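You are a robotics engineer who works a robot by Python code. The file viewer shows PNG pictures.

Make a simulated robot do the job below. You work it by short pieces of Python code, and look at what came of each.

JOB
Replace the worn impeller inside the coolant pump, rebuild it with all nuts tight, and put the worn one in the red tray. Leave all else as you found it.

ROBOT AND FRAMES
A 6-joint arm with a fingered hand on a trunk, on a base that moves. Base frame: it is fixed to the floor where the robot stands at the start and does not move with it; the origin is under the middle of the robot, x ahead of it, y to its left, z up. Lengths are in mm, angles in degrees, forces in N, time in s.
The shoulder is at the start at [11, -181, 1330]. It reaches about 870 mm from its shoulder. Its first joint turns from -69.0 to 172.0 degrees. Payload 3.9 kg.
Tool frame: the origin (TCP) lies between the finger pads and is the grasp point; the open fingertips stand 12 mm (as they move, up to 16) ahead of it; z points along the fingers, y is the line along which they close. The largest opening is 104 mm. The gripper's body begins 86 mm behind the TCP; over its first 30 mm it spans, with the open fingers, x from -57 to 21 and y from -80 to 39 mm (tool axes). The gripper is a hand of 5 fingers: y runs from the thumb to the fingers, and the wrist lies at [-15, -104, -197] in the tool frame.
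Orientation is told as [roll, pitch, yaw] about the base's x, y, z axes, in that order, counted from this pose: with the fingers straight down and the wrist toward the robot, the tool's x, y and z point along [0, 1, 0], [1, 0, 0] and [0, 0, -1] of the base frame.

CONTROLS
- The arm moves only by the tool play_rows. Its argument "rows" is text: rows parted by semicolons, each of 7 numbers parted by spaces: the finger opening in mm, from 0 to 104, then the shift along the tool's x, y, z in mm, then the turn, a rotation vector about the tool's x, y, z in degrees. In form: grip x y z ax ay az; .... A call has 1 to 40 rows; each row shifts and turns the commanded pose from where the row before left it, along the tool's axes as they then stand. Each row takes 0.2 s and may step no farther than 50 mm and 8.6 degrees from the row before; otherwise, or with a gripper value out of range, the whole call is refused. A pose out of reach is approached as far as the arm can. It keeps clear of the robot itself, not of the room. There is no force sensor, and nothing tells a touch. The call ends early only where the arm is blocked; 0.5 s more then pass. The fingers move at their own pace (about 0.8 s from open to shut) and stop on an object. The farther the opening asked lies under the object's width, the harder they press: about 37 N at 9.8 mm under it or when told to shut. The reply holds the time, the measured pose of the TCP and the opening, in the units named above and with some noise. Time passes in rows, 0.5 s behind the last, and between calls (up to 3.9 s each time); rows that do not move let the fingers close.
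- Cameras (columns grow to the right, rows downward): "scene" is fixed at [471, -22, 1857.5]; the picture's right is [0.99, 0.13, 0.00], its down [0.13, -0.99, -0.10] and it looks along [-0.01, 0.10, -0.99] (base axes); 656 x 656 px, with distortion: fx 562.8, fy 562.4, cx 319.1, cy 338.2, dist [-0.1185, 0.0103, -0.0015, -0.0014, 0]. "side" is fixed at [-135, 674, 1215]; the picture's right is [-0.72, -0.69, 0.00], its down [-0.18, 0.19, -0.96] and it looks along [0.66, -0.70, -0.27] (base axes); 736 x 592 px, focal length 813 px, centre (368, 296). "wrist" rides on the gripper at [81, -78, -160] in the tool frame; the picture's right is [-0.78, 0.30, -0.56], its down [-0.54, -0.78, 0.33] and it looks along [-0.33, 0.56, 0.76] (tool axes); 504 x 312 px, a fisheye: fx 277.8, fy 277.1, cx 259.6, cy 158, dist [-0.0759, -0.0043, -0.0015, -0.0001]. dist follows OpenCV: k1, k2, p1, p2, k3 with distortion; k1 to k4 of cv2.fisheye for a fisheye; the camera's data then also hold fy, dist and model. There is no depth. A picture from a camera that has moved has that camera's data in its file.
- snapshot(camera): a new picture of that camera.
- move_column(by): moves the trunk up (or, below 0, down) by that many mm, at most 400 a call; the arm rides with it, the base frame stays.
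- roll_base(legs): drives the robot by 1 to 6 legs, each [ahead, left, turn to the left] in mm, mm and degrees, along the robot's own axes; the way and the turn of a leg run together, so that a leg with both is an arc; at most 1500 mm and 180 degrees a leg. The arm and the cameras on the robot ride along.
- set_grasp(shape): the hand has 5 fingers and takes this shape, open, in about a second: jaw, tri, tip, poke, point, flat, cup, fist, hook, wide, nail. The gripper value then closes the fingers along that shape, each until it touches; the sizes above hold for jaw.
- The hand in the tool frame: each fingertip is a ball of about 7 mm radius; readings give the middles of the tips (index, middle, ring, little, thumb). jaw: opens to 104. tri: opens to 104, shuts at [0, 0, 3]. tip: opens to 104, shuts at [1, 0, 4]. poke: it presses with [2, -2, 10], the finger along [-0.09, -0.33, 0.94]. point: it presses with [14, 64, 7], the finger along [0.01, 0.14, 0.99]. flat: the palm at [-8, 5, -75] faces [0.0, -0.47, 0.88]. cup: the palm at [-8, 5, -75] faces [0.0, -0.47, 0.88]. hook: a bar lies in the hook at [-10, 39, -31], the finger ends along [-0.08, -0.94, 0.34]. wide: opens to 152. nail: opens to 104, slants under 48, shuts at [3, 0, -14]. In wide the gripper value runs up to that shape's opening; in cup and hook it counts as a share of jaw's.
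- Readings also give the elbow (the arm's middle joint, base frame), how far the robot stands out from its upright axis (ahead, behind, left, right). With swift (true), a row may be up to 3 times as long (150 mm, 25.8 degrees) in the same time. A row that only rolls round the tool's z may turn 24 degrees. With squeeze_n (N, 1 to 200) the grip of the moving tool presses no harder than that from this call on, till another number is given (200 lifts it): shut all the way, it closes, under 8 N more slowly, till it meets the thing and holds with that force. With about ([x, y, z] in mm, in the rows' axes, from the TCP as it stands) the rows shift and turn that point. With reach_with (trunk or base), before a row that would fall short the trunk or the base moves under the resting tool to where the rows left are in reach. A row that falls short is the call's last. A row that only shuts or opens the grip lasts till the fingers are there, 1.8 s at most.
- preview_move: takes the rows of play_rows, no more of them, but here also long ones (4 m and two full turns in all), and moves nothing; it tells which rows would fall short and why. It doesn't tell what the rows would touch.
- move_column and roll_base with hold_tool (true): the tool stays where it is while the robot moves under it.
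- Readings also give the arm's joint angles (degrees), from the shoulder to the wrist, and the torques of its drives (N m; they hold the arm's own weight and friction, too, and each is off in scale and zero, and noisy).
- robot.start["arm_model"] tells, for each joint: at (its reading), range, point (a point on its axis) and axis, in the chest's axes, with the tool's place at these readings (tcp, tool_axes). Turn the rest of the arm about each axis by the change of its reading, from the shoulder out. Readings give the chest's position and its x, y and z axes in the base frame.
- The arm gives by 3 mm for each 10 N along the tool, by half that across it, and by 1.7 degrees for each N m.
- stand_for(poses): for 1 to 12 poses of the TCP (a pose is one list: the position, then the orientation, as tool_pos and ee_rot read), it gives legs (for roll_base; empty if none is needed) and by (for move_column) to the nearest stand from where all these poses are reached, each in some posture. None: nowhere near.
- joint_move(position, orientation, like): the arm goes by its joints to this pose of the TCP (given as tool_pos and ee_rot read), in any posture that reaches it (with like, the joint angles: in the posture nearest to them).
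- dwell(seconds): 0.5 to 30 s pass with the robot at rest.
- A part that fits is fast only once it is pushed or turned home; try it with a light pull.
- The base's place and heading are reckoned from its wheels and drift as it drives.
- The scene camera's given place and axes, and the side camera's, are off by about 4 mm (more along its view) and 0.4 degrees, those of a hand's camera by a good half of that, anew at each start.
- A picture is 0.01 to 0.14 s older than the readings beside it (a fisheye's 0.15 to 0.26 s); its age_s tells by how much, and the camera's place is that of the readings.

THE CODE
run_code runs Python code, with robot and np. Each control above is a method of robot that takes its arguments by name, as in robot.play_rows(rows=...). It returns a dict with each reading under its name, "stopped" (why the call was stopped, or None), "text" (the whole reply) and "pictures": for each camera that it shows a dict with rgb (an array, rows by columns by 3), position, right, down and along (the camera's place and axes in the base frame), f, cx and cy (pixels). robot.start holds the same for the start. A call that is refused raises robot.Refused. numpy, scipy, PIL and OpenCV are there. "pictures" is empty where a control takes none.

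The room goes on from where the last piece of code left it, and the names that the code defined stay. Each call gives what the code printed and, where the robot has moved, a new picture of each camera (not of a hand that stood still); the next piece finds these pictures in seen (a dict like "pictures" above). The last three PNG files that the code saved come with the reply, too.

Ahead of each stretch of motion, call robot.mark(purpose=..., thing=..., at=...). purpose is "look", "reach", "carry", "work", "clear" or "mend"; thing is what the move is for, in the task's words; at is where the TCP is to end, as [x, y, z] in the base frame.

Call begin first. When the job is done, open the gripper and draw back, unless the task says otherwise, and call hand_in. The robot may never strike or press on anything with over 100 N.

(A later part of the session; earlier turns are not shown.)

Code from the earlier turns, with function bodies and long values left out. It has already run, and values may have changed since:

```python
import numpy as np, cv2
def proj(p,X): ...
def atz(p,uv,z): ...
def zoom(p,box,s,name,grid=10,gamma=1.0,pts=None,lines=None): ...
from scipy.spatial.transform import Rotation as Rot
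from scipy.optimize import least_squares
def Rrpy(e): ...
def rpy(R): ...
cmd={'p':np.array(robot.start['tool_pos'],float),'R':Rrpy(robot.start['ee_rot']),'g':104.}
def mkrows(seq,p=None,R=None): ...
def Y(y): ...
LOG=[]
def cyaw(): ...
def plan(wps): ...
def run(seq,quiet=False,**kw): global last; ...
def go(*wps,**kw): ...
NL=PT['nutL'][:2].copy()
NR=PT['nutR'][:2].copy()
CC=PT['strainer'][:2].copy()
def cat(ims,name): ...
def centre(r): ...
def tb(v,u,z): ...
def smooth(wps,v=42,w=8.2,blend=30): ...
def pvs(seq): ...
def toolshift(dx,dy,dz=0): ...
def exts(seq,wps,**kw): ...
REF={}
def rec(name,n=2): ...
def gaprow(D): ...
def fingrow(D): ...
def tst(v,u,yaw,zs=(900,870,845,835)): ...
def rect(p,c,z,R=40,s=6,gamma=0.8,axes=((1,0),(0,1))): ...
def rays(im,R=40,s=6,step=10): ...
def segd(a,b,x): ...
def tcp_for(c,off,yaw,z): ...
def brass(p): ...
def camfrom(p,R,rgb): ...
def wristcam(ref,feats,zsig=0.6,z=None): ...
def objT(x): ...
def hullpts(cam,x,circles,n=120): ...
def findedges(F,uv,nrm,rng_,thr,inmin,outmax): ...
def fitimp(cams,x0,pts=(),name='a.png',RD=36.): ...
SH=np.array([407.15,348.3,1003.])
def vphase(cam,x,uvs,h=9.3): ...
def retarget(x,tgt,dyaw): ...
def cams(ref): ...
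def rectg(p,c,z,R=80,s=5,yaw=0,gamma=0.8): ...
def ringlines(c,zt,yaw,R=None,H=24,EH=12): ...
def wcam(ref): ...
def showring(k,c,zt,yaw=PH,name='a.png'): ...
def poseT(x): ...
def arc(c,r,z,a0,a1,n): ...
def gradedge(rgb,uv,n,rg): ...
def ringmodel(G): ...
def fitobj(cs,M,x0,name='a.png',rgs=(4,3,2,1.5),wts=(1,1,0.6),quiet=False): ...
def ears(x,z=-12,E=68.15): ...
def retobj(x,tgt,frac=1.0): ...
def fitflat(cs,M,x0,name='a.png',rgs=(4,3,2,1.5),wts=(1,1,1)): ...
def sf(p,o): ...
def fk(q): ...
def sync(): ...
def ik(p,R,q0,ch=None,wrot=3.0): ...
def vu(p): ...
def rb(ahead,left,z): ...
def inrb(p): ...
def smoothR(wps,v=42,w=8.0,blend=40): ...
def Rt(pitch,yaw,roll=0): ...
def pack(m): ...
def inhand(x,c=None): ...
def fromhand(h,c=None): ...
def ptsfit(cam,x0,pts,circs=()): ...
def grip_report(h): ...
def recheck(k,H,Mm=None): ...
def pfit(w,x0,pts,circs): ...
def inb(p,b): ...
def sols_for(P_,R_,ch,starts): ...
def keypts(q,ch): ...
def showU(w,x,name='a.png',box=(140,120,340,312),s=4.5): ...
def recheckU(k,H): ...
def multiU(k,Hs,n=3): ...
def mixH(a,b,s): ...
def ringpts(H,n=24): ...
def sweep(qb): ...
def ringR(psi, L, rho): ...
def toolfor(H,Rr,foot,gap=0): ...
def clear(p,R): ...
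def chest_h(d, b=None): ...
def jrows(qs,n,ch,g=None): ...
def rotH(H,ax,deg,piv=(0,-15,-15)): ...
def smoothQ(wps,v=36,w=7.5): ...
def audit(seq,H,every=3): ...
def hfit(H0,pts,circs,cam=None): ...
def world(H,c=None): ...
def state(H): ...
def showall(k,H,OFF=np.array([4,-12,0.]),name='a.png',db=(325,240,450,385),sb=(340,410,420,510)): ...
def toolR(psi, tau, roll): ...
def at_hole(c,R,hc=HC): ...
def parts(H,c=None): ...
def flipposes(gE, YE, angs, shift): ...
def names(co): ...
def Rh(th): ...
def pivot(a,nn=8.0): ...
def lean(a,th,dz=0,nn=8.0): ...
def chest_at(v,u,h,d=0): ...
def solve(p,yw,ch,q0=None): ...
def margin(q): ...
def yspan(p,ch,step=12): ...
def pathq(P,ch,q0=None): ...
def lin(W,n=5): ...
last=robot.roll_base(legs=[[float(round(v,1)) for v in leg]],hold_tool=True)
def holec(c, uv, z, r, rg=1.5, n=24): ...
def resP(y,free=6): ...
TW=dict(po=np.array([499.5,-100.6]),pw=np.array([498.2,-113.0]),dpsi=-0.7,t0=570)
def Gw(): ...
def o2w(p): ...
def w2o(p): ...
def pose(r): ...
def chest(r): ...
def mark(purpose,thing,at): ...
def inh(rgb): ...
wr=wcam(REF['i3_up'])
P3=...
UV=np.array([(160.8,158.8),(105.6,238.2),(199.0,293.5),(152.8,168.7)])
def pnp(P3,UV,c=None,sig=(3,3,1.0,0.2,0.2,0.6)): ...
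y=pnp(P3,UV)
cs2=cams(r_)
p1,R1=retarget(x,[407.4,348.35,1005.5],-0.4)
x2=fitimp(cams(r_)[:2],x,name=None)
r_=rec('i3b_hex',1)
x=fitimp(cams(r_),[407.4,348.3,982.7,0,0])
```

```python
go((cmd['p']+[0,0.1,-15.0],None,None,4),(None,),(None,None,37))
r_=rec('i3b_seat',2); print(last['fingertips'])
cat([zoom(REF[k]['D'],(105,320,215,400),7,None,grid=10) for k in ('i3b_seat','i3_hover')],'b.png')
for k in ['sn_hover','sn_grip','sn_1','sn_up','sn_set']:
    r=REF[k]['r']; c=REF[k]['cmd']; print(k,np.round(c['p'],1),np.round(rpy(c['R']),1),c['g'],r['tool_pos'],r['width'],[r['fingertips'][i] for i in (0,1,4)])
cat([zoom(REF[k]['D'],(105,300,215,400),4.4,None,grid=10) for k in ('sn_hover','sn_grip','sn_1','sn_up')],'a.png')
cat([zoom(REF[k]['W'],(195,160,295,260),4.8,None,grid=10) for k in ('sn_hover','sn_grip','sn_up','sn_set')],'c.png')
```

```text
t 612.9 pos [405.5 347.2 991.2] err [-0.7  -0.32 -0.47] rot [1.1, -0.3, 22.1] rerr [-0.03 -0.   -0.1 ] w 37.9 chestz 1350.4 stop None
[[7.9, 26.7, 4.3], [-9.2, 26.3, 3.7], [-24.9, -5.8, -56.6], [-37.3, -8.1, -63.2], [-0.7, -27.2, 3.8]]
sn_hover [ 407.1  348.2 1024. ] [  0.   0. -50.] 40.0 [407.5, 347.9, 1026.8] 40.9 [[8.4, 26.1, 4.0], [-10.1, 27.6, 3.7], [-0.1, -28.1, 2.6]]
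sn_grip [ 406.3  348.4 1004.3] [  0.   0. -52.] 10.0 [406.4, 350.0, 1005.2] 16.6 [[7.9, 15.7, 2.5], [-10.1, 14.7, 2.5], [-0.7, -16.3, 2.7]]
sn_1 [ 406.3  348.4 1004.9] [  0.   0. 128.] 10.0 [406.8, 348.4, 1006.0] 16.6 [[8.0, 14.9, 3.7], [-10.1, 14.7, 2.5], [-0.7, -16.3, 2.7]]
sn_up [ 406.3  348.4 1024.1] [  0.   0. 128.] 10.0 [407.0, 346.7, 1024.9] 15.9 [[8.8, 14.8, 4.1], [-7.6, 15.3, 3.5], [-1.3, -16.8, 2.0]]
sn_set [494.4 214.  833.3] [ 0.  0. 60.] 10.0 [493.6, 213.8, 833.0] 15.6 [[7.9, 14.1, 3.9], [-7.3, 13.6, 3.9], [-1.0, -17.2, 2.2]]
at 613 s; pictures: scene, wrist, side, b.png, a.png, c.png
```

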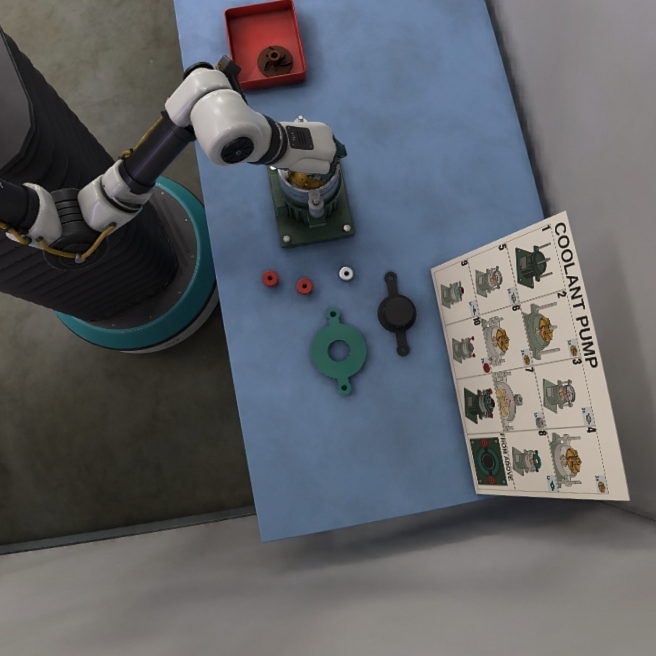

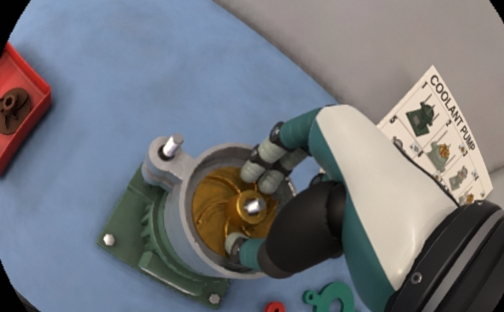

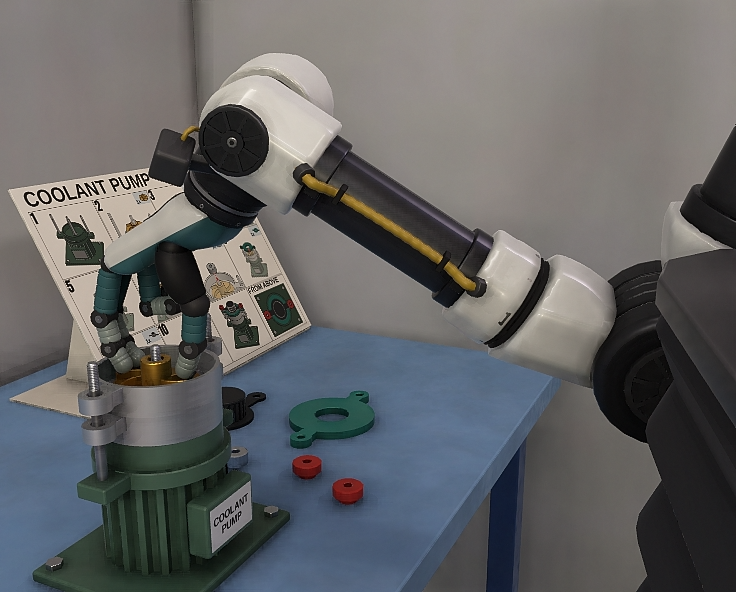

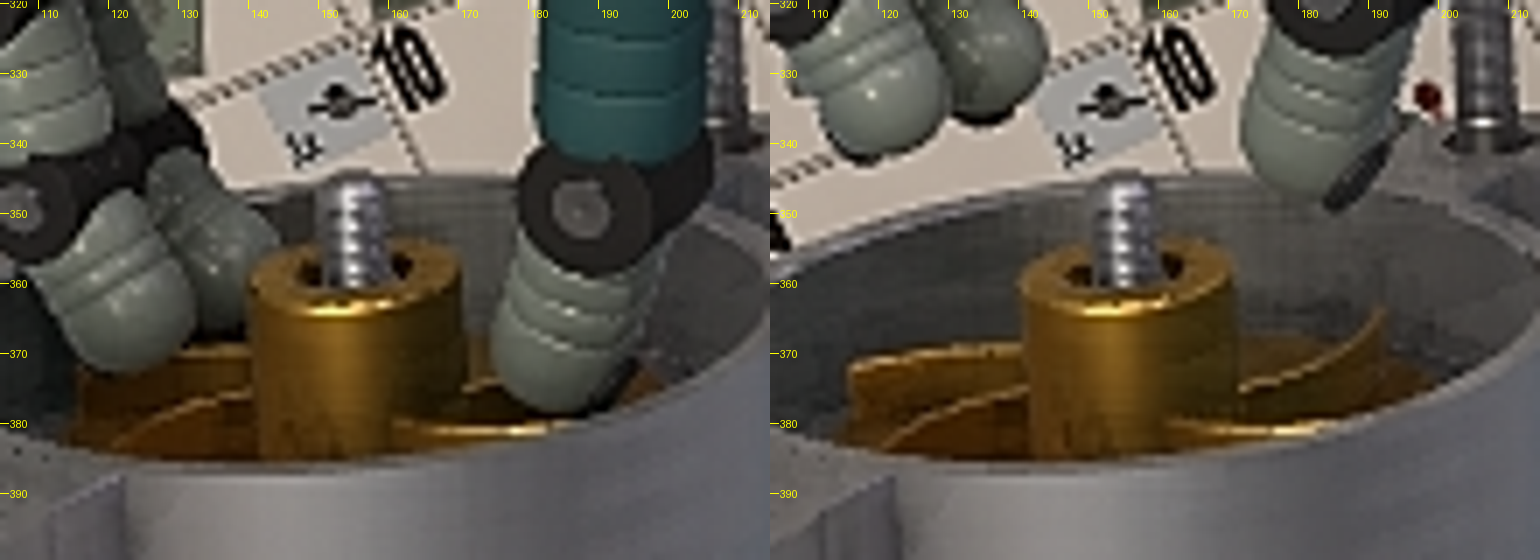

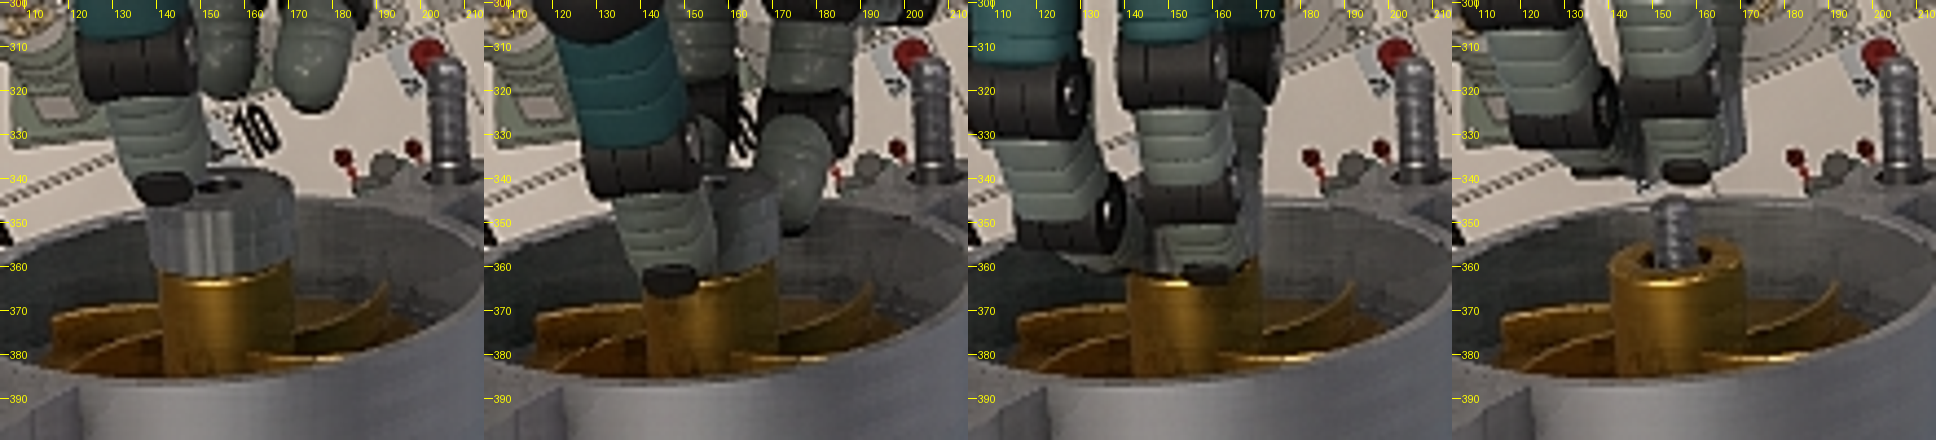

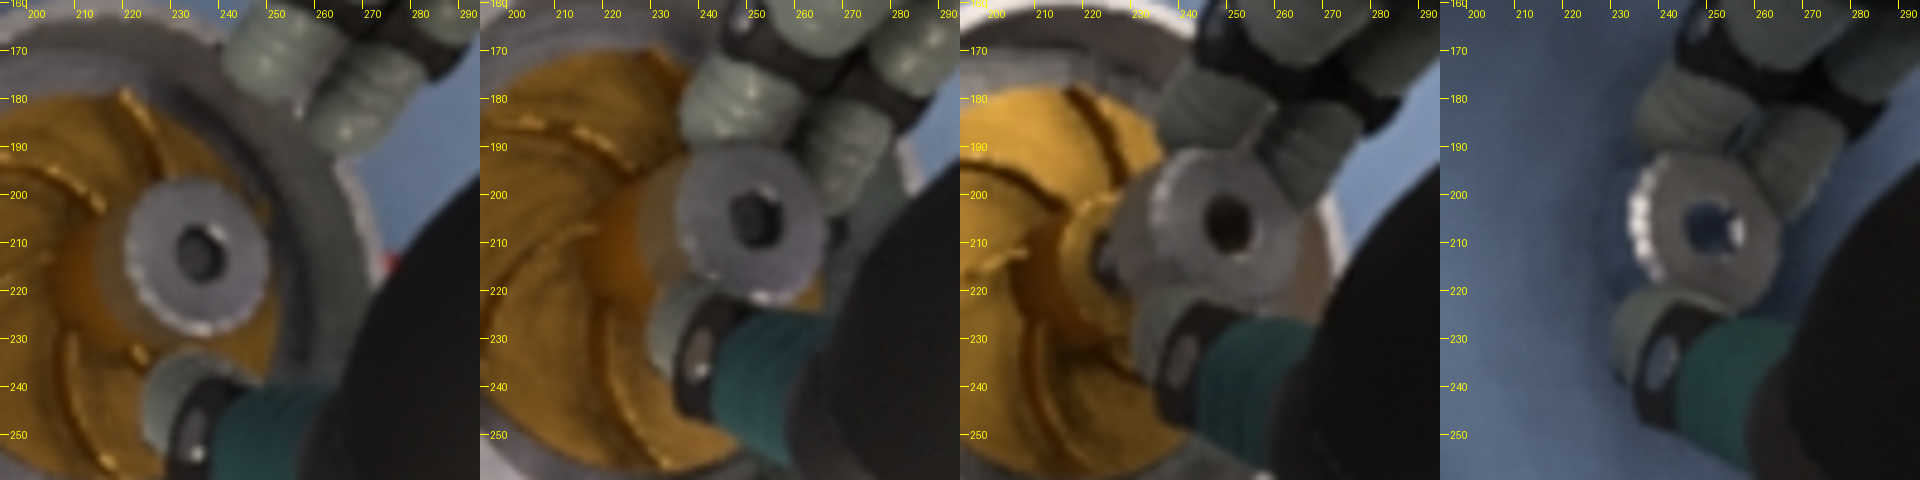

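```python
for i,(c,r) in enumerate(LOG):
    if r['time']<260 and c['p'][2]<1040 and c['p'][2]>1000 and (np.linalg.norm(c['p'][:2]-CC)<4 and c['g']<=45 or np.linalg.norm(c['p'][:2]-NL[:2])<6 or np.linalg.norm(c['p'][:2]-NR[:2])<6) and r['time']<215:
        print(i,r['time'],np.round(c['p'],1),round(rpy(c['R'])[2]),c['g'],r['tool_pos'],r['ee_rot'][2],r['width'],r['joint torques'][4:])
def yawtest(P,y0,y1):
    sv=dict(cmd); s=plan([(np.array(P,float),y0,None,2000,180),(None,y1,None,None,8)]); t=robot.preview_move(rows=';'.join(mkrows(s[:40])))['text'].split('\n')[0]; cmd.update(sv); print(np.round(P),y0,y1,len(s),t[:200])
for P in ([*CC,1005],[*CC,1020],[*NL[:2],1015],[*NL[:2],1030],[*NR[:2],1015],[*NR[:2],1030]):
    yawtest(P,30,134); yawtest(P,30,-74)
```

```text
0 8.9 [ 385.   413.1 1036. ] 8 44.0 [383.3, 416.5, 1037.0] 8.2 43.3 [-0.88, 0.61, 0.0]
1 9.9 [ 385.4  413.  1014.9] 9 42.0 [384.5, 412.2, 1016.2] 8.7 42.7 [-0.77, 0.79, 0.07]
2 11.0 [ 385.4  413.  1014.9] 9 10.0 [383.6, 413.0, 1014.0] 8.7 22.4 [-1.21, 1.33, 0.07]
3 13.1 [ 385.4  413.  1014.9] 122 10.0 [385.7, 411.7, 1014.6] 122.3 21.9 [0.93, 0.55, 0.04]
4 16.7 [ 385.4  413.  1014.9] 9 10.0 [382.9, 412.8, 1014.3] 9.0 21.4 [-0.87, 1.58, 0.16]
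5 18.7 [ 385.4  413.  1015.4] 123 10.0 [386.1, 412.5, 1016.4] 123.2 20.9 [1.24, 0.81, 0.09]
6 22.5 [ 385.4  413.  1015.4] 9 10.0 [386.6, 412.4, 1015.4] 8.9 16.6 [-0.34, 1.2, 0.18]
7 24.6 [ 385.4  413.  1015.9] 123 10.0 [387.5, 413.4, 1017.7] 122.9 17.0 [0.97, -1.08, 0.32]
8 27.9 [ 385.4  413.  1015.9] 9 37.0 [385.6, 414.2, 1018.1] 9.0 38.3 [-1.0, 0.77, 0.04]
9 29.1 [ 385.4  413.  1015.9] 9 10.0 [382.9, 412.8, 1015.9] 9.1 19.0 [-1.26, 1.21, 0.07]
10 31.2 [ 385.4  413.  1017.9] 123 10.0 [385.3, 412.1, 1016.3] 123.0 18.3 [0.75, 1.34, -0.07]
11 35.4 [ 385.4  413.  1015.8] 9 10.0 [384.5, 415.0, 1016.9] 9.1 18.1 [-0.33, 0.7, 0.14]
12 37.5 [ 385.4  413.  1018.3] 123 10.0 [385.1, 413.9, 1018.2] 123.3 17.7 [0.31, 0.61, 0.06]
13 41.4 [ 385.4  413.  1016.2] 9 10.0 [384.3, 413.1, 1016.6] 9.1 17.5 [-0.82, 1.26, 0.11]
14 43.6 [ 385.4  413.  1018.7] 123 10.0 [386.3, 414.9, 1017.7] 123.0 18.2 [0.88, -0.18, 0.28]
15 47.5 [ 385.4  413.  1016.6] 9 10.0 [382.4, 413.0, 1015.8] 8.9 19.0 [-1.34, 1.26, 0.08]
16 49.6 [ 385.4  413.  1019.1] 123 10.0 [386.3, 413.3, 1017.4] 123.1 17.8 [1.09, 0.86, 0.1]
17 53.6 [ 385.4  413.  1017. ] 9 10.0 [383.4, 412.3, 1016.5] 8.8 18.8 [-0.93, 1.52, 0.09]
18 55.7 [ 385.4  413.  1019.5] 123 10.0 [386.6, 414.7, 1017.2] 122.9 18.7 [1.06, 1.01, 0.16]
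19 61.0 [ 385.4  413.  1019.9] 123 10.0 [383.8, 413.4, 1018.0] 122.7 18.1 [0.46, 1.32, -0.05]
20 66.2 [ 385.4  413.  1020.3] 123 10.0 [386.4, 413.0, 1019.9] 123.0 17.2 [0.89, 0.72, 0.16]
21 71.8 [ 385.4  413.  1020.7] 123 10.0 [384.8, 412.9, 1019.6] 123.0 18.0 [-0.05, 0.87, -0.06]
22 77.1 [ 385.4  413.  1021.1] 123 10.0 [385.0, 412.8, 1019.4] 122.9 19.1 [-0.08, 0.99, -0.05]
23 82.5 [ 385.4  413.  1021.5] 123 10.0 [384.7, 412.9, 1022.2] 123.0 17.2 [0.24, 0.85, -0.04]
24 84.2 [ 385.4  413.  1033.5] 123 10.0 [384.9, 413.2, 1033.9] 122.8 16.9 [0.2, 0.43, 0.05]
28 94.2 [ 428.8  283.8 1034. ] -45 42.0 [427.8, 284.6, 1032.8] -45.1 42.2 [-1.09, 0.32, 0.09]
29 95.1 [ 426.8  283.8 1015.4] -48 38.0 [426.1, 284.7, 1015.0] -48.1 38.5 [-1.04, 0.34, 0.02]
30 96.3 [ 426.8  283.8 1015.4] -48 10.0 [426.0, 284.1, 1014.4] -48.1 19.8 [-1.64, 0.54, 0.06]
31 99.0 [ 426.8  283.8 1016. ] 132 10.0 [429.5, 283.4, 1015.4] 132.0 19.9 [1.9, -0.08, 0.22]
32 105.7 [ 426.8  283.8 1016.6] 132 10.0 [428.0, 284.5, 1017.3] 131.9 18.3 [1.11, -0.49, 0.26]
33 112.6 [ 426.8  283.8 1017.2] 132 10.0 [428.7, 284.5, 1017.9] 132.2 19.2 [0.88, -0.66, 0.23]
34 119.3 [ 426.8  283.8 1017.9] 132 10.0 [428.3, 284.1, 1018.4] 132.1 21.5 [1.35, -0.52, 0.26]
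35 126.2 [ 426.8  283.8 1018.5] 132 10.0 [427.3, 285.0, 1018.2] 131.9 18.5 [0.83, -0.62, 0.2]
36 133.0 [ 426.8  283.8 1019.1] 132 10.0 [429.2, 285.8, 1018.9] 132.1 20.8 [1.2, -1.02, 0.34]
37 139.8 [ 426.8  283.8 1019.7] 132 10.0 [429.6, 285.0, 1020.3] 131.8 18.9 [0.82, -1.03, 0.22]
38 146.7 [ 426.8  283.8 1022.3] 132 10.0 [428.0, 285.0, 1023.1] 132.0 20.6 [1.02, 0.0, 0.13]
43 158.6 [ 407.1  348.2 1018. ] 19 30.0 [405.8, 348.1, 1018.3] 18.6 45.3 [-0.84, 0.73, 0.11]
44 159.9 [ 407.1  348.2 1038. ] 19 30.0 [406.7, 349.1, 1038.4] 18.6 45.1 [-0.8, 0.64, 0.03]
57 193.5 [ 407.1  348.2 1024. ] -50 40.0 [407.5, 347.9, 1026.8] -50.2 40.9 [-1.24, 0.15, 0.07]
58 195.5 [ 406.3  348.4 1004.3] -52 10.0 [406.4, 350.0, 1005.2] -51.9 16.6 [-1.87, 0.25, 0.09]
59 198.2 [ 406.3  348.4 1004.9] 128 10.0 [406.8, 348.4, 1006.0] 128.1 16.6 [0.89, -0.04, 0.14]
60 204.6 [ 406.3  348.4 1005.5] 128 10.0 [408.2, 347.5, 1007.3] 127.8 18.7 [1.19, 0.59, 0.11]
61 211.0 [ 406.3  348.4 1006.1] 128 10.0 [406.7, 348.7, 1008.3] 128.1 16.1 [0.7, 0.5, 0.09]
[ 407.  348. 1005.] 30 134 14 would fall short: row 14 (row 14: joint 5 at its end (1 is at the shoulder); short by 2.0 mm and 6.0 degrees; another posture of the arm reaches the last pose; with reach_with the robot looks for a pl
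[ 407.  348. 1005.] 30 -74 14 would fall short: row 14 (row 14: joint 5 at its end (1 is at the shoulder); short by 1.0 mm and 4.0 degrees; no clear posture reaches the last pose from here; it does with the base 0.0 mm ahead and 1
[ 407.  348. 1020.] 30 134 14 would fall short: row 14 (row 14: joint 5 at its end (1 is at the shoulder); short by 2.0 mm and 8.0 degrees; another posture of the arm reaches the last pose; with reach_with the robot looks for a pl
[ 407.  348. 1020.] 30 -74 14 would fall short: row 14 (row 14: joint 5 at its end (1 is at the shoulder); short by 1.0 mm and 7.0 degrees; no clear posture reaches the last pose from here; it does with the base -71.0 mm ahead and
[ 385.  413. 1015.] 30 134 14 would fall short: row 14 (row 14: joint 5 at its end (1 is at the shoulder); short by 2.0 mm and 8.0 degrees; another posture of the arm reaches the last pose; with reach_with the robot looks for a pl
[ 385.  413. 1015.] 30 -74 14 would fall short: row 5, 6, 7, 8, 9, 10, 11, 12, 13, 14 (row 5: the arm would meet the robot's body; short by 0.0 mm and 5.0 degrees; no clear posture reaches the last pose from here; it does with the
[ 385.  413. 1030.] 30 134 14 would fall short: row 13, 14 (row 13: joint 5 at its end (1 is at the shoulder); short by 1.0 mm and 4.0 degrees; another posture of the arm reaches the last pose; with reach_with the robot looks for 
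[ 385.  413. 1030.] 30 -74 14 would fall short: row 5, 6, 7, 8, 9, 10, 11, 12, 13, 14 (row 5: the arm would meet the robot's body; short by 0.0 mm and 4.0 degrees; no clear posture reaches the last pose from here; it does with the
[ 429.  284. 1015.] 30 134 14 would fall short: row 14 (row 14: joint 5 at its end (1 is at the shoulder); short by 1.0 mm and 6.0 degrees; another posture of the arm reaches the last pose; with reach_with the robot looks for a pl
[ 429.  284. 1015.] 30 -74 14 would fall short: row 14 (row 14: joint 5 at its end (1 is at the shoulder); short by 2.0 mm and 7.0 degrees; no clear posture reaches the last pose from here; it does with the base 0.0 mm ahead and 1
[ 429.  284. 1030.] 30 134 14 would fall short: row 14 (row 14: joint 5 at its end (1 is at the shoulder); short by 1.0 mm and 8.0 degrees; another posture of the arm reaches the last pose; with reach_with the robot looks for a pl
[ 429.  284. 1030.] 30 -74 14 would fall short: row 13, 14 (row 13: joint 5 at its end (1 is at the shoulder); short by 1.0 mm and 4.0 degrees; no clear posture reaches the last pose from here; it does with the base 71.0 mm ahead
at 613 s; pictures: scene, wrist, side
```

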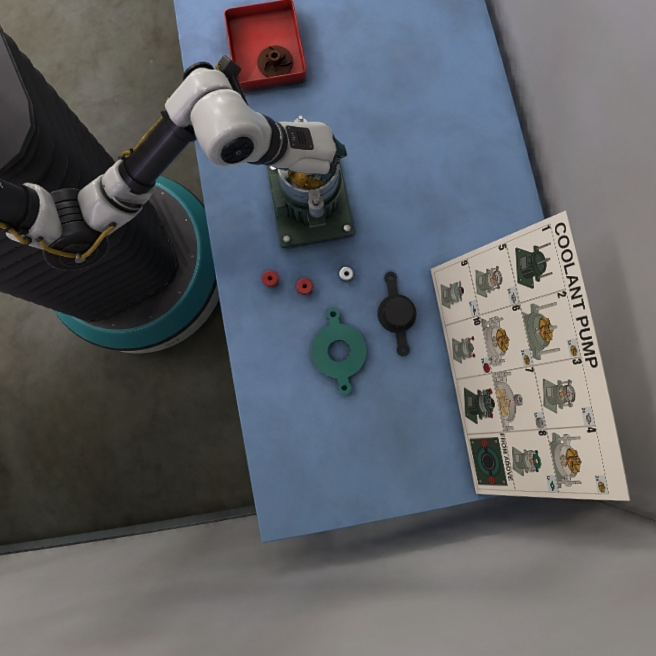

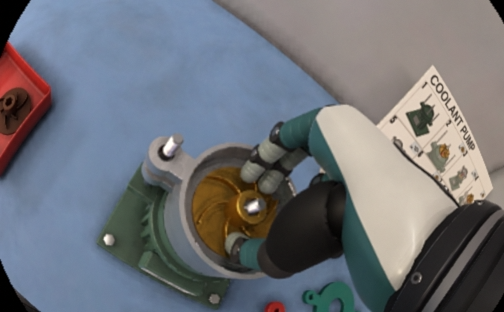

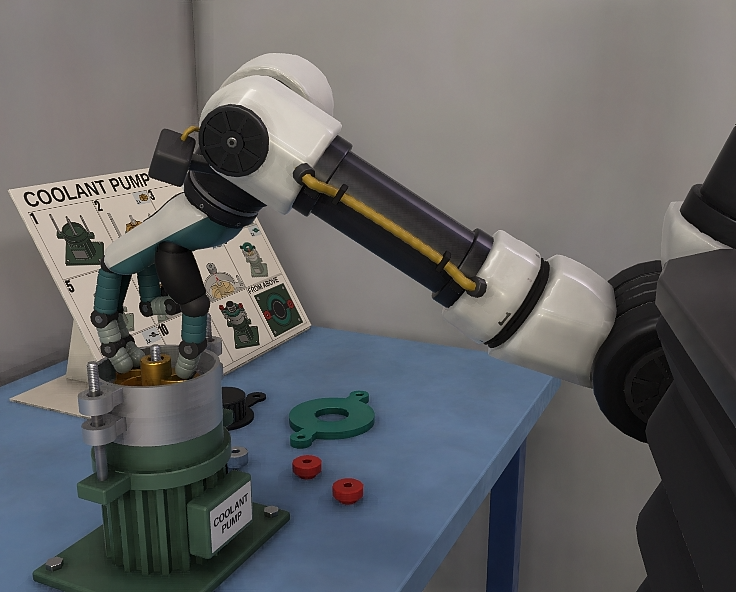

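```python
SN=np.array([494.4,214.0])
mark('reach','shaft nut',[*SN,832])
s0=[(cmd['p']+[0,0,8],Rrpy([0.5,-0.1,cyaw()]),37.)]
sv=dict(cmd); cmd['p'],cmd['R']=s0[-1][0],Y(cyaw())
s1=smooth([((*CC,1040),25,37),(tb(45,140,1040),45,40),(tb(40,155,950),58,40),((*SN,856),60,40)],v=40,blend=28); cmd.update(sv)
sq=s0+s1+[s1[-1]]; print([vu(p).astype(int).tolist() for p,R,g in sq])
if pvs(sq):
    run(sq); r_=rec('snb_hover',2); wc=wcam(r_)
    cat([zoom(r_['W'],(195,170,285,260),8,None,grid=10),zoom(r_['D'],(205,400,285,480),9,None,grid=10)],'a.png')
```

```text
[[-1, 0, 1000], [-1, 0, 1019], [8, 26, 1040], [21, 64, 1040], [33, 101, 1040], [43, 137, 1031], [42, 148, 993], [41, 153, 954], [40, 155, 915], [40, 155, 876], [40, 155, 856], [40, 155, 856]]
12 every row is in reach
t 615.7 pos [494.25 213.8  856.  ] err [-0.15 -0.2  -0.  ] rot [-0.1, 0.0, 60.6] rerr [-0.05 -0.09  0.15] w 38.7 chestz 1350.3 stop None
at 616 s; pictures: scene, wrist, side, a.png
```

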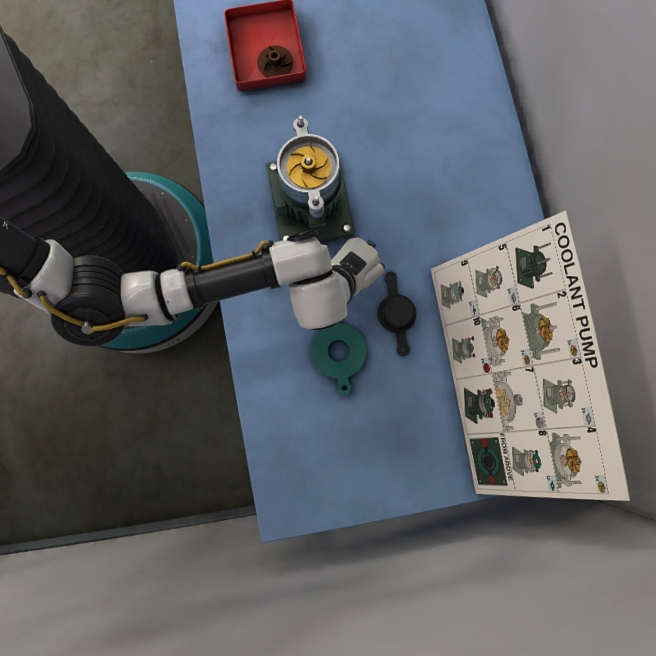

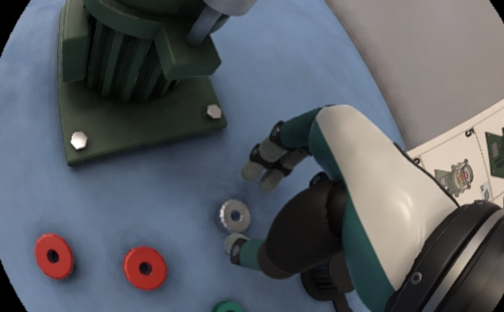

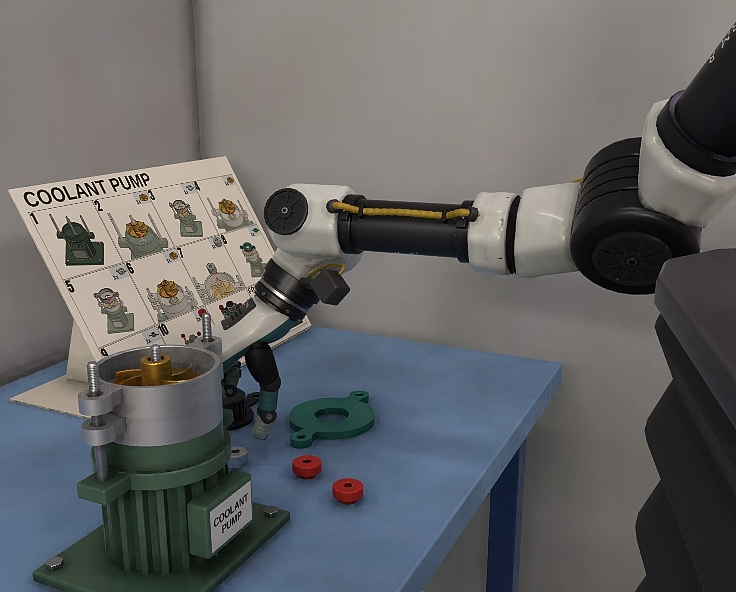

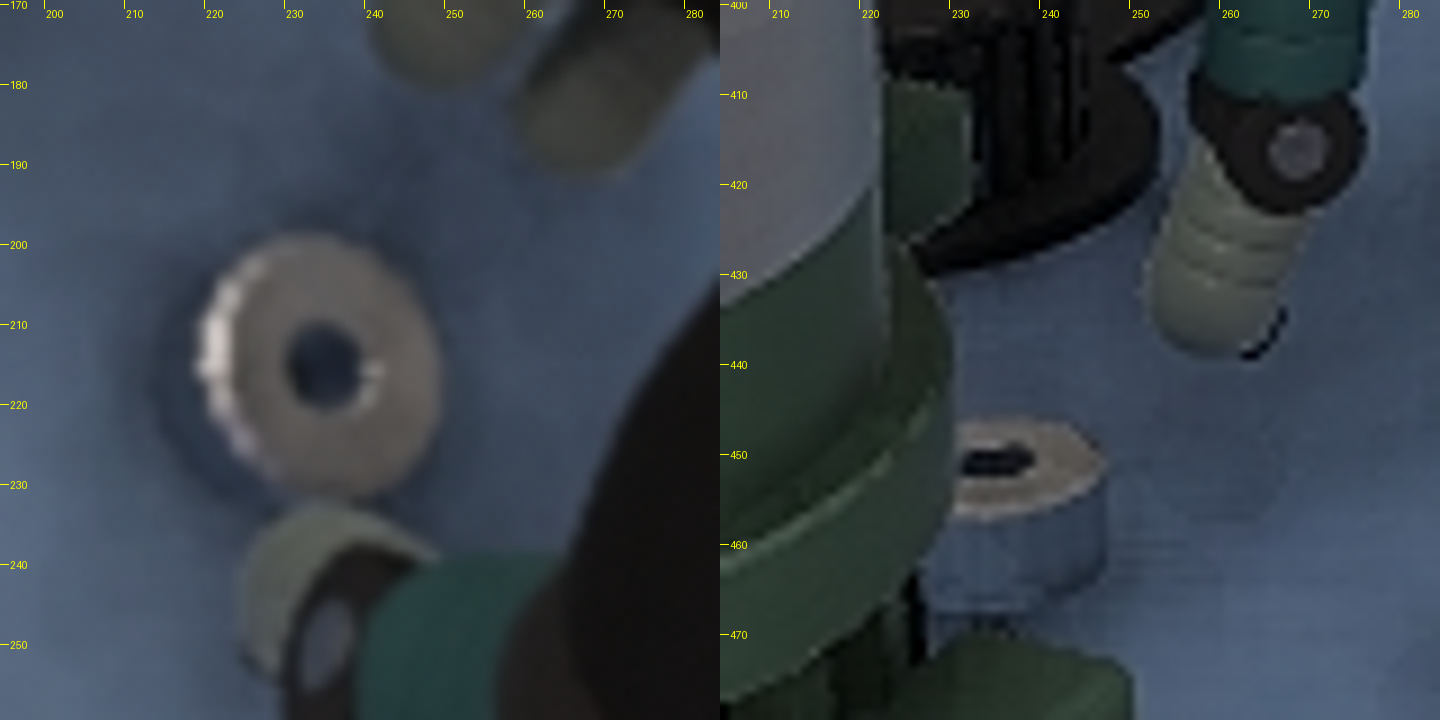

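```python
hc,rr=holec(wc,(235.4,215.4),832.5,12.2,1.5); hm=atz(wc,(235.4,215.4),832.5); print(hc,rr,hm)
gS=np.r_[(hc[:2]+hm[:2])/2+Y(60)[:2,1]*0.3,831.8]; print(gS); mark('reach','shaft nut',gS)
go(([gS[0],gS[1],843],60,38,14),(gS,60,38,6),(None,),(None,None,10),squeeze_n=14)
r_=rec('snb_grip',2); print(last['fingertips'],centre(last))
cat([zoom(REF[k]['W'],(205,160,295,250),8,None,grid=10) for k in ('snb_grip','sn_grip')],'a.png')
```

```text
[495.53 211.71 832.5 ] 13.155136027864808 [495.87 211.71 832.5 ]
[495.85 211.97 831.8 ]
t 617.3 pos [496.63 211.08 832.  ] err [ 0.78 -0.89  0.2 ] rot [-0.2, 0.2, 60.5] rerr [-0.27 -0.07  0.05] w 18.8 chestz 1351.8 stop None
[[8.9, 16.3, 3.3], [-9.1, 15.1, 4.0], [-24.9, -7.5, -54.6], [-36.0, -9.0, -62.5], [-0.5, -19.9, 2.3]] (array([ 1.01, -0.97]), np.float64(18.98821338871808), array([495.27, 210.73, 828.8 ]))
at 617 s; pictures: scene, wrist, side, a.png
```

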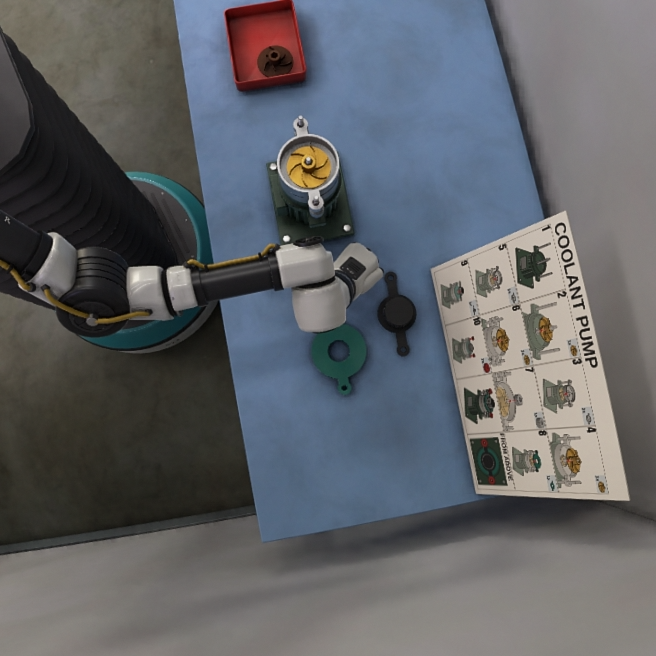

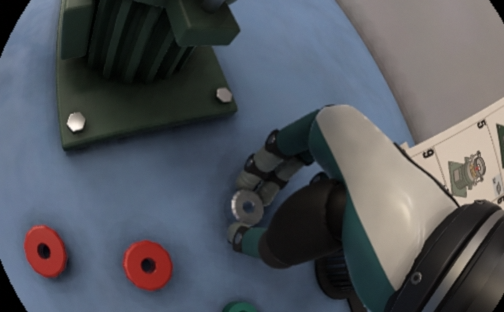

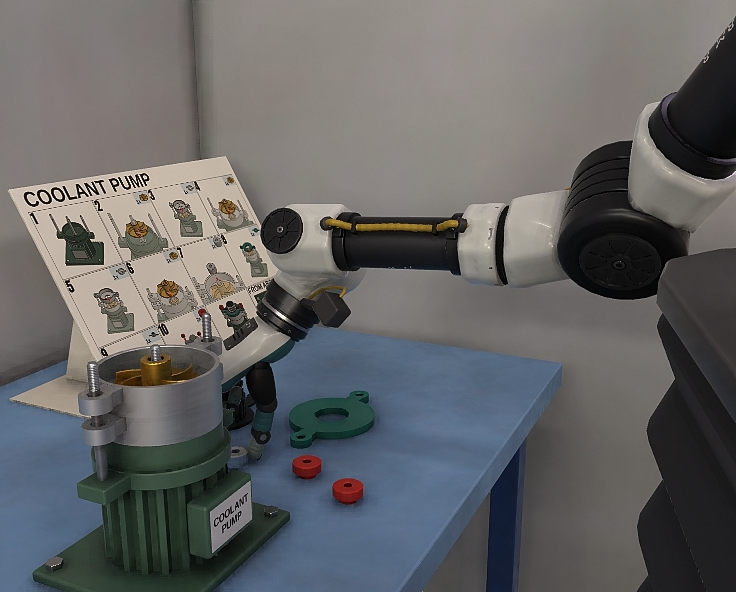

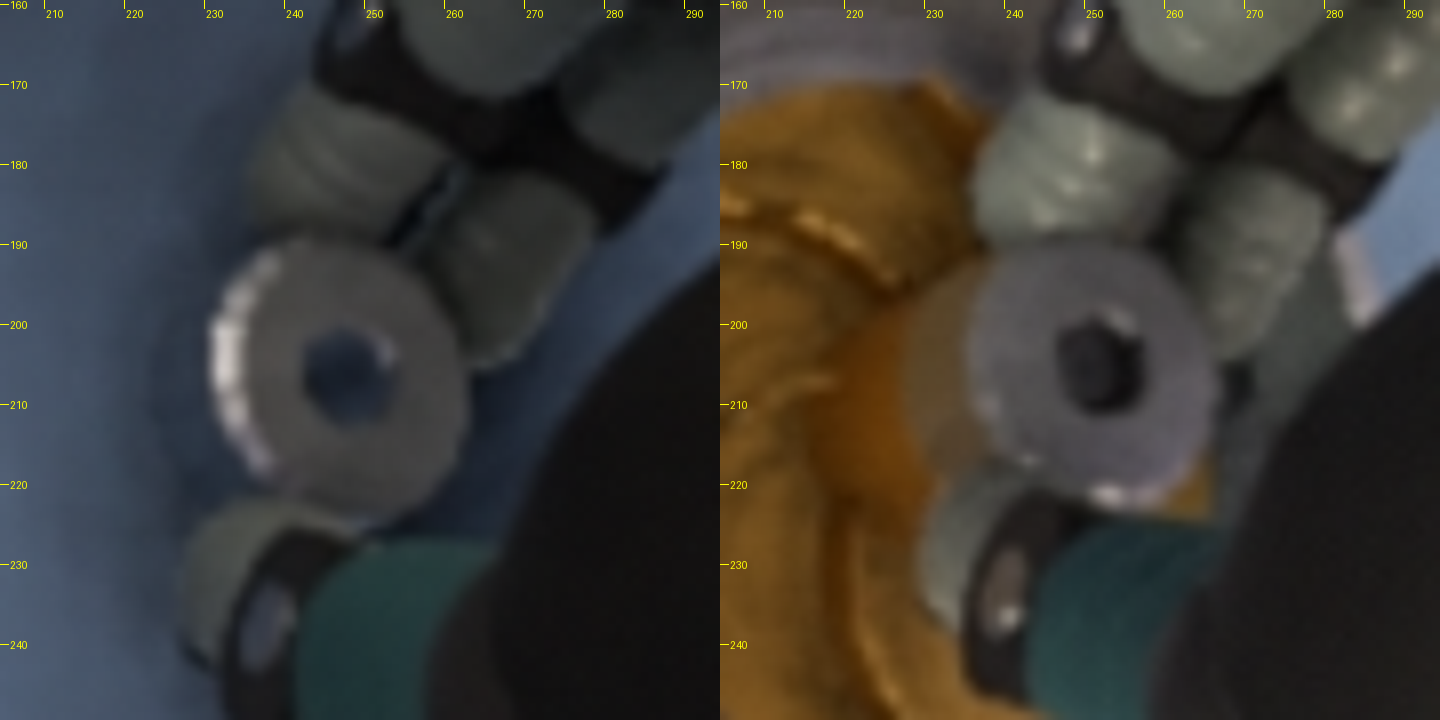

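```python
mark('carry','shaft nut',[*SH[:2],1010])
go((cmd['p']+[0,0,6],None,None,3),(cmd['p']+[0,0,40],None,None,17))
r_=rec('snb_lift',2); print(last['fingertips'],centre(last))
cat([zoom(REF[k]['W'],(205,160,295,250),8,None,grid=10) for k in ('snb_lift',)]+[zoom(r_['D'],(205,375,285,455),9,None,grid=10,gamma=0.7)],'a.png')
```

```text
t 618.6 pos [494.53 211.4  869.7 ] err [-1.32 -0.57 -2.1 ] rot [-0.2, 0.1, 60.6] rerr [-0.19 -0.12  0.15] w 18.1 chestz 1350.6 stop None
[[9.5, 15.2, 3.5], [-8.7, 13.8, 3.2], [-24.6, -6.3, -64.1], [-36.2, -7.2, -70.3], [-0.2, -18.4, 3.3]] (array([ 1.57, -0.71]), np.float64(17.77748800784349), array([492.82, 211.55, 866.36]))
at 619 s; pictures: scene, wrist, side, a.png
```

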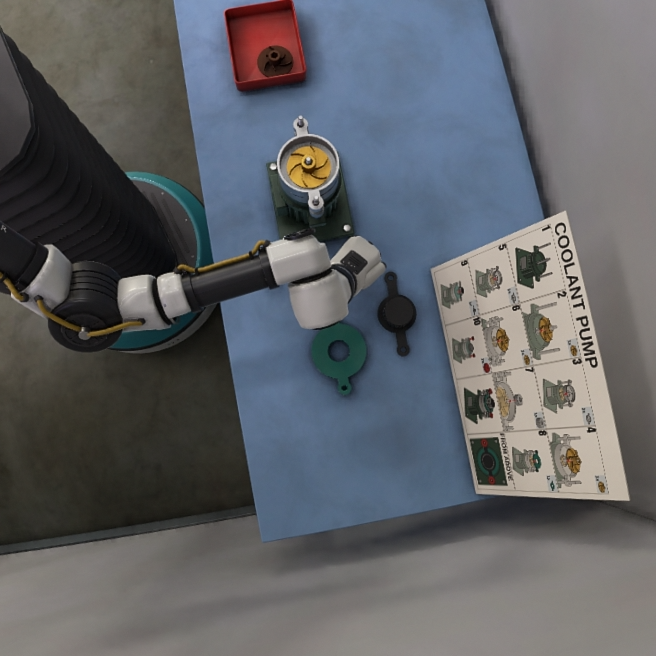

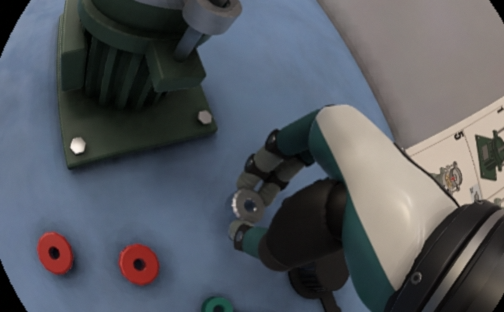

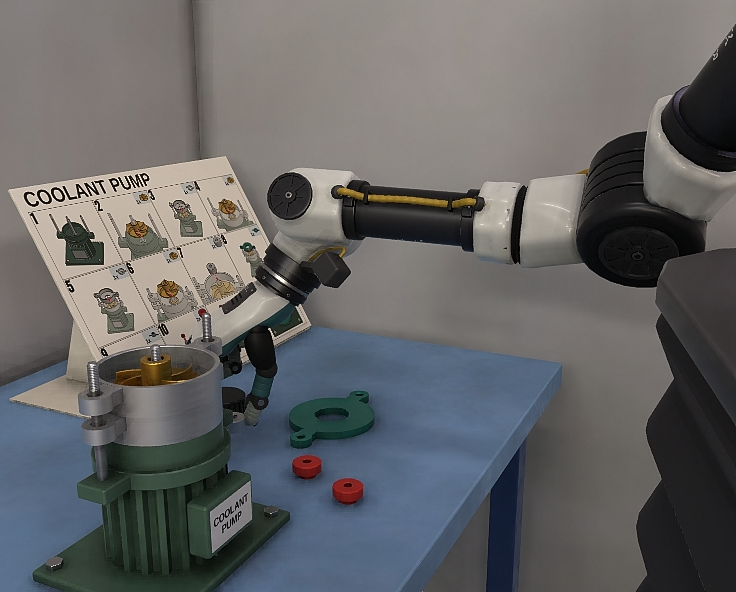

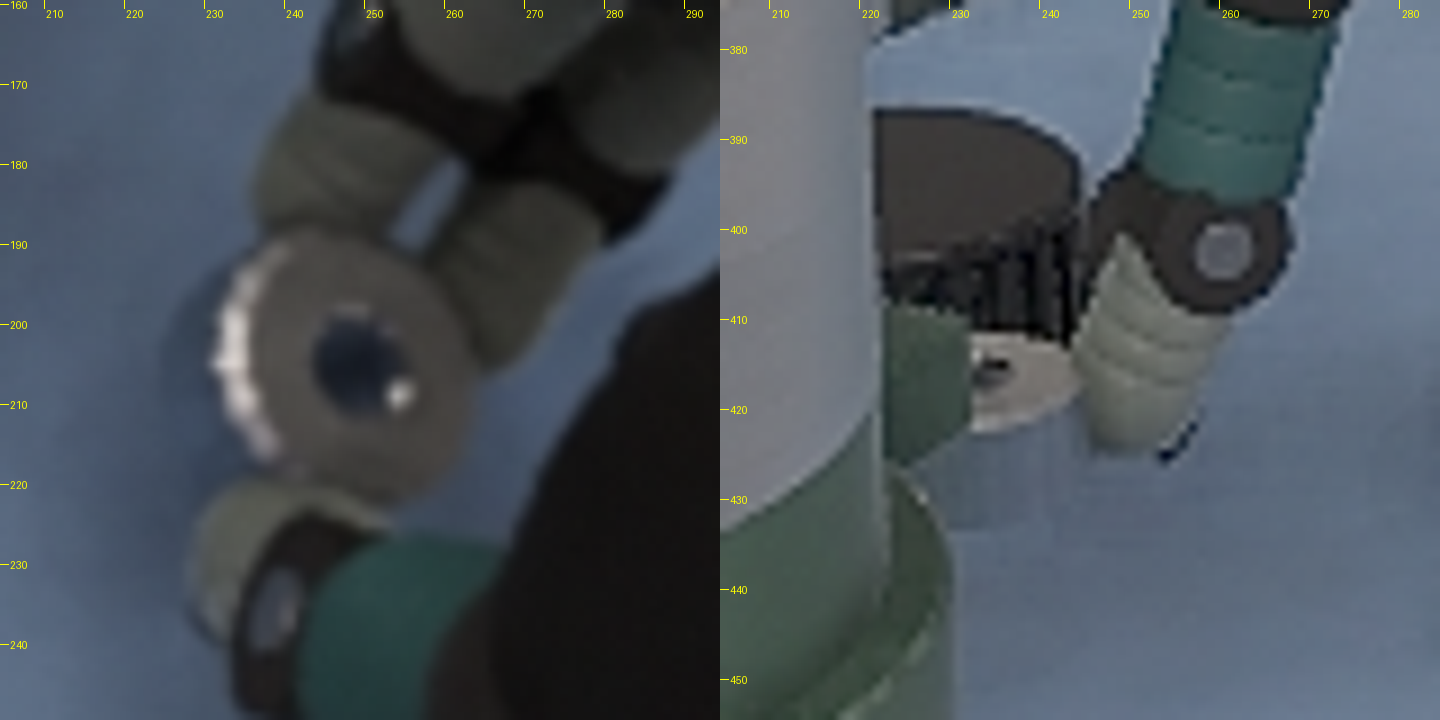

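```python
t_=tcp_for(SH[:2],(1.0,-0.3),60,1019.5); print(t_)
sq=smooth([(tb(40,152,960),60),(tb(35,125,1040),60),((t_[0],t_[1],1040),60),(t_,60)],v=34,blend=24); sq+=[sq[-1]]
print([vu(p).astype(int).tolist() for p,R,g in sq])
if pvs(sq):
    run(sq); r_=rec('snb_over',3); wc=wcam(r_); print(last['fingertips'],centre(last))
    cat([zoom(r_['W'],(200,160,290,250),8,None,grid=10,gamma=0.8),zoom(r_['D'],(120,305,190,375),11,None,grid=10,gamma=0.8)],'a.png')
    zoom(r_['W'],(130,60,330,312),4,'b.png',grid=10)
```

```text
[ 408.17  348.06 1019.5 ]
[[41, 156, 887], [40, 155, 918], [40, 152, 949], [39, 145, 980], [37, 135, 1009], [34, 120, 1035], [26, 91, 1040], [18, 61, 1040], [9, 31, 1040], [1, 2, 1035], [1, 0, 1020], [1, 0, 1020]]
12 every row is in reach
t 621.5 pos [ 406.9   347.39 1018.7 ] err [-1.27 -0.67 -0.8 ] rot [-0.1, 0.2, 60.6] rerr [-0.22  0.01  0.15] w 18.1 chestz 1350.5 stop None
[[8.2, 16.7, 4.9], [-8.7, 13.8, 3.2], [-24.6, -3.7, -65.2], [-37.4, -5.5, -70.7], [-0.2, -18.4, 3.3]] (array([ 2.45, -0.48]), np.float64(18.115898492131603), array([ 404.54,  348.18, 1014.9 ]))
at 622 s; pictures: scene, wrist, side, a.png, b.png
```

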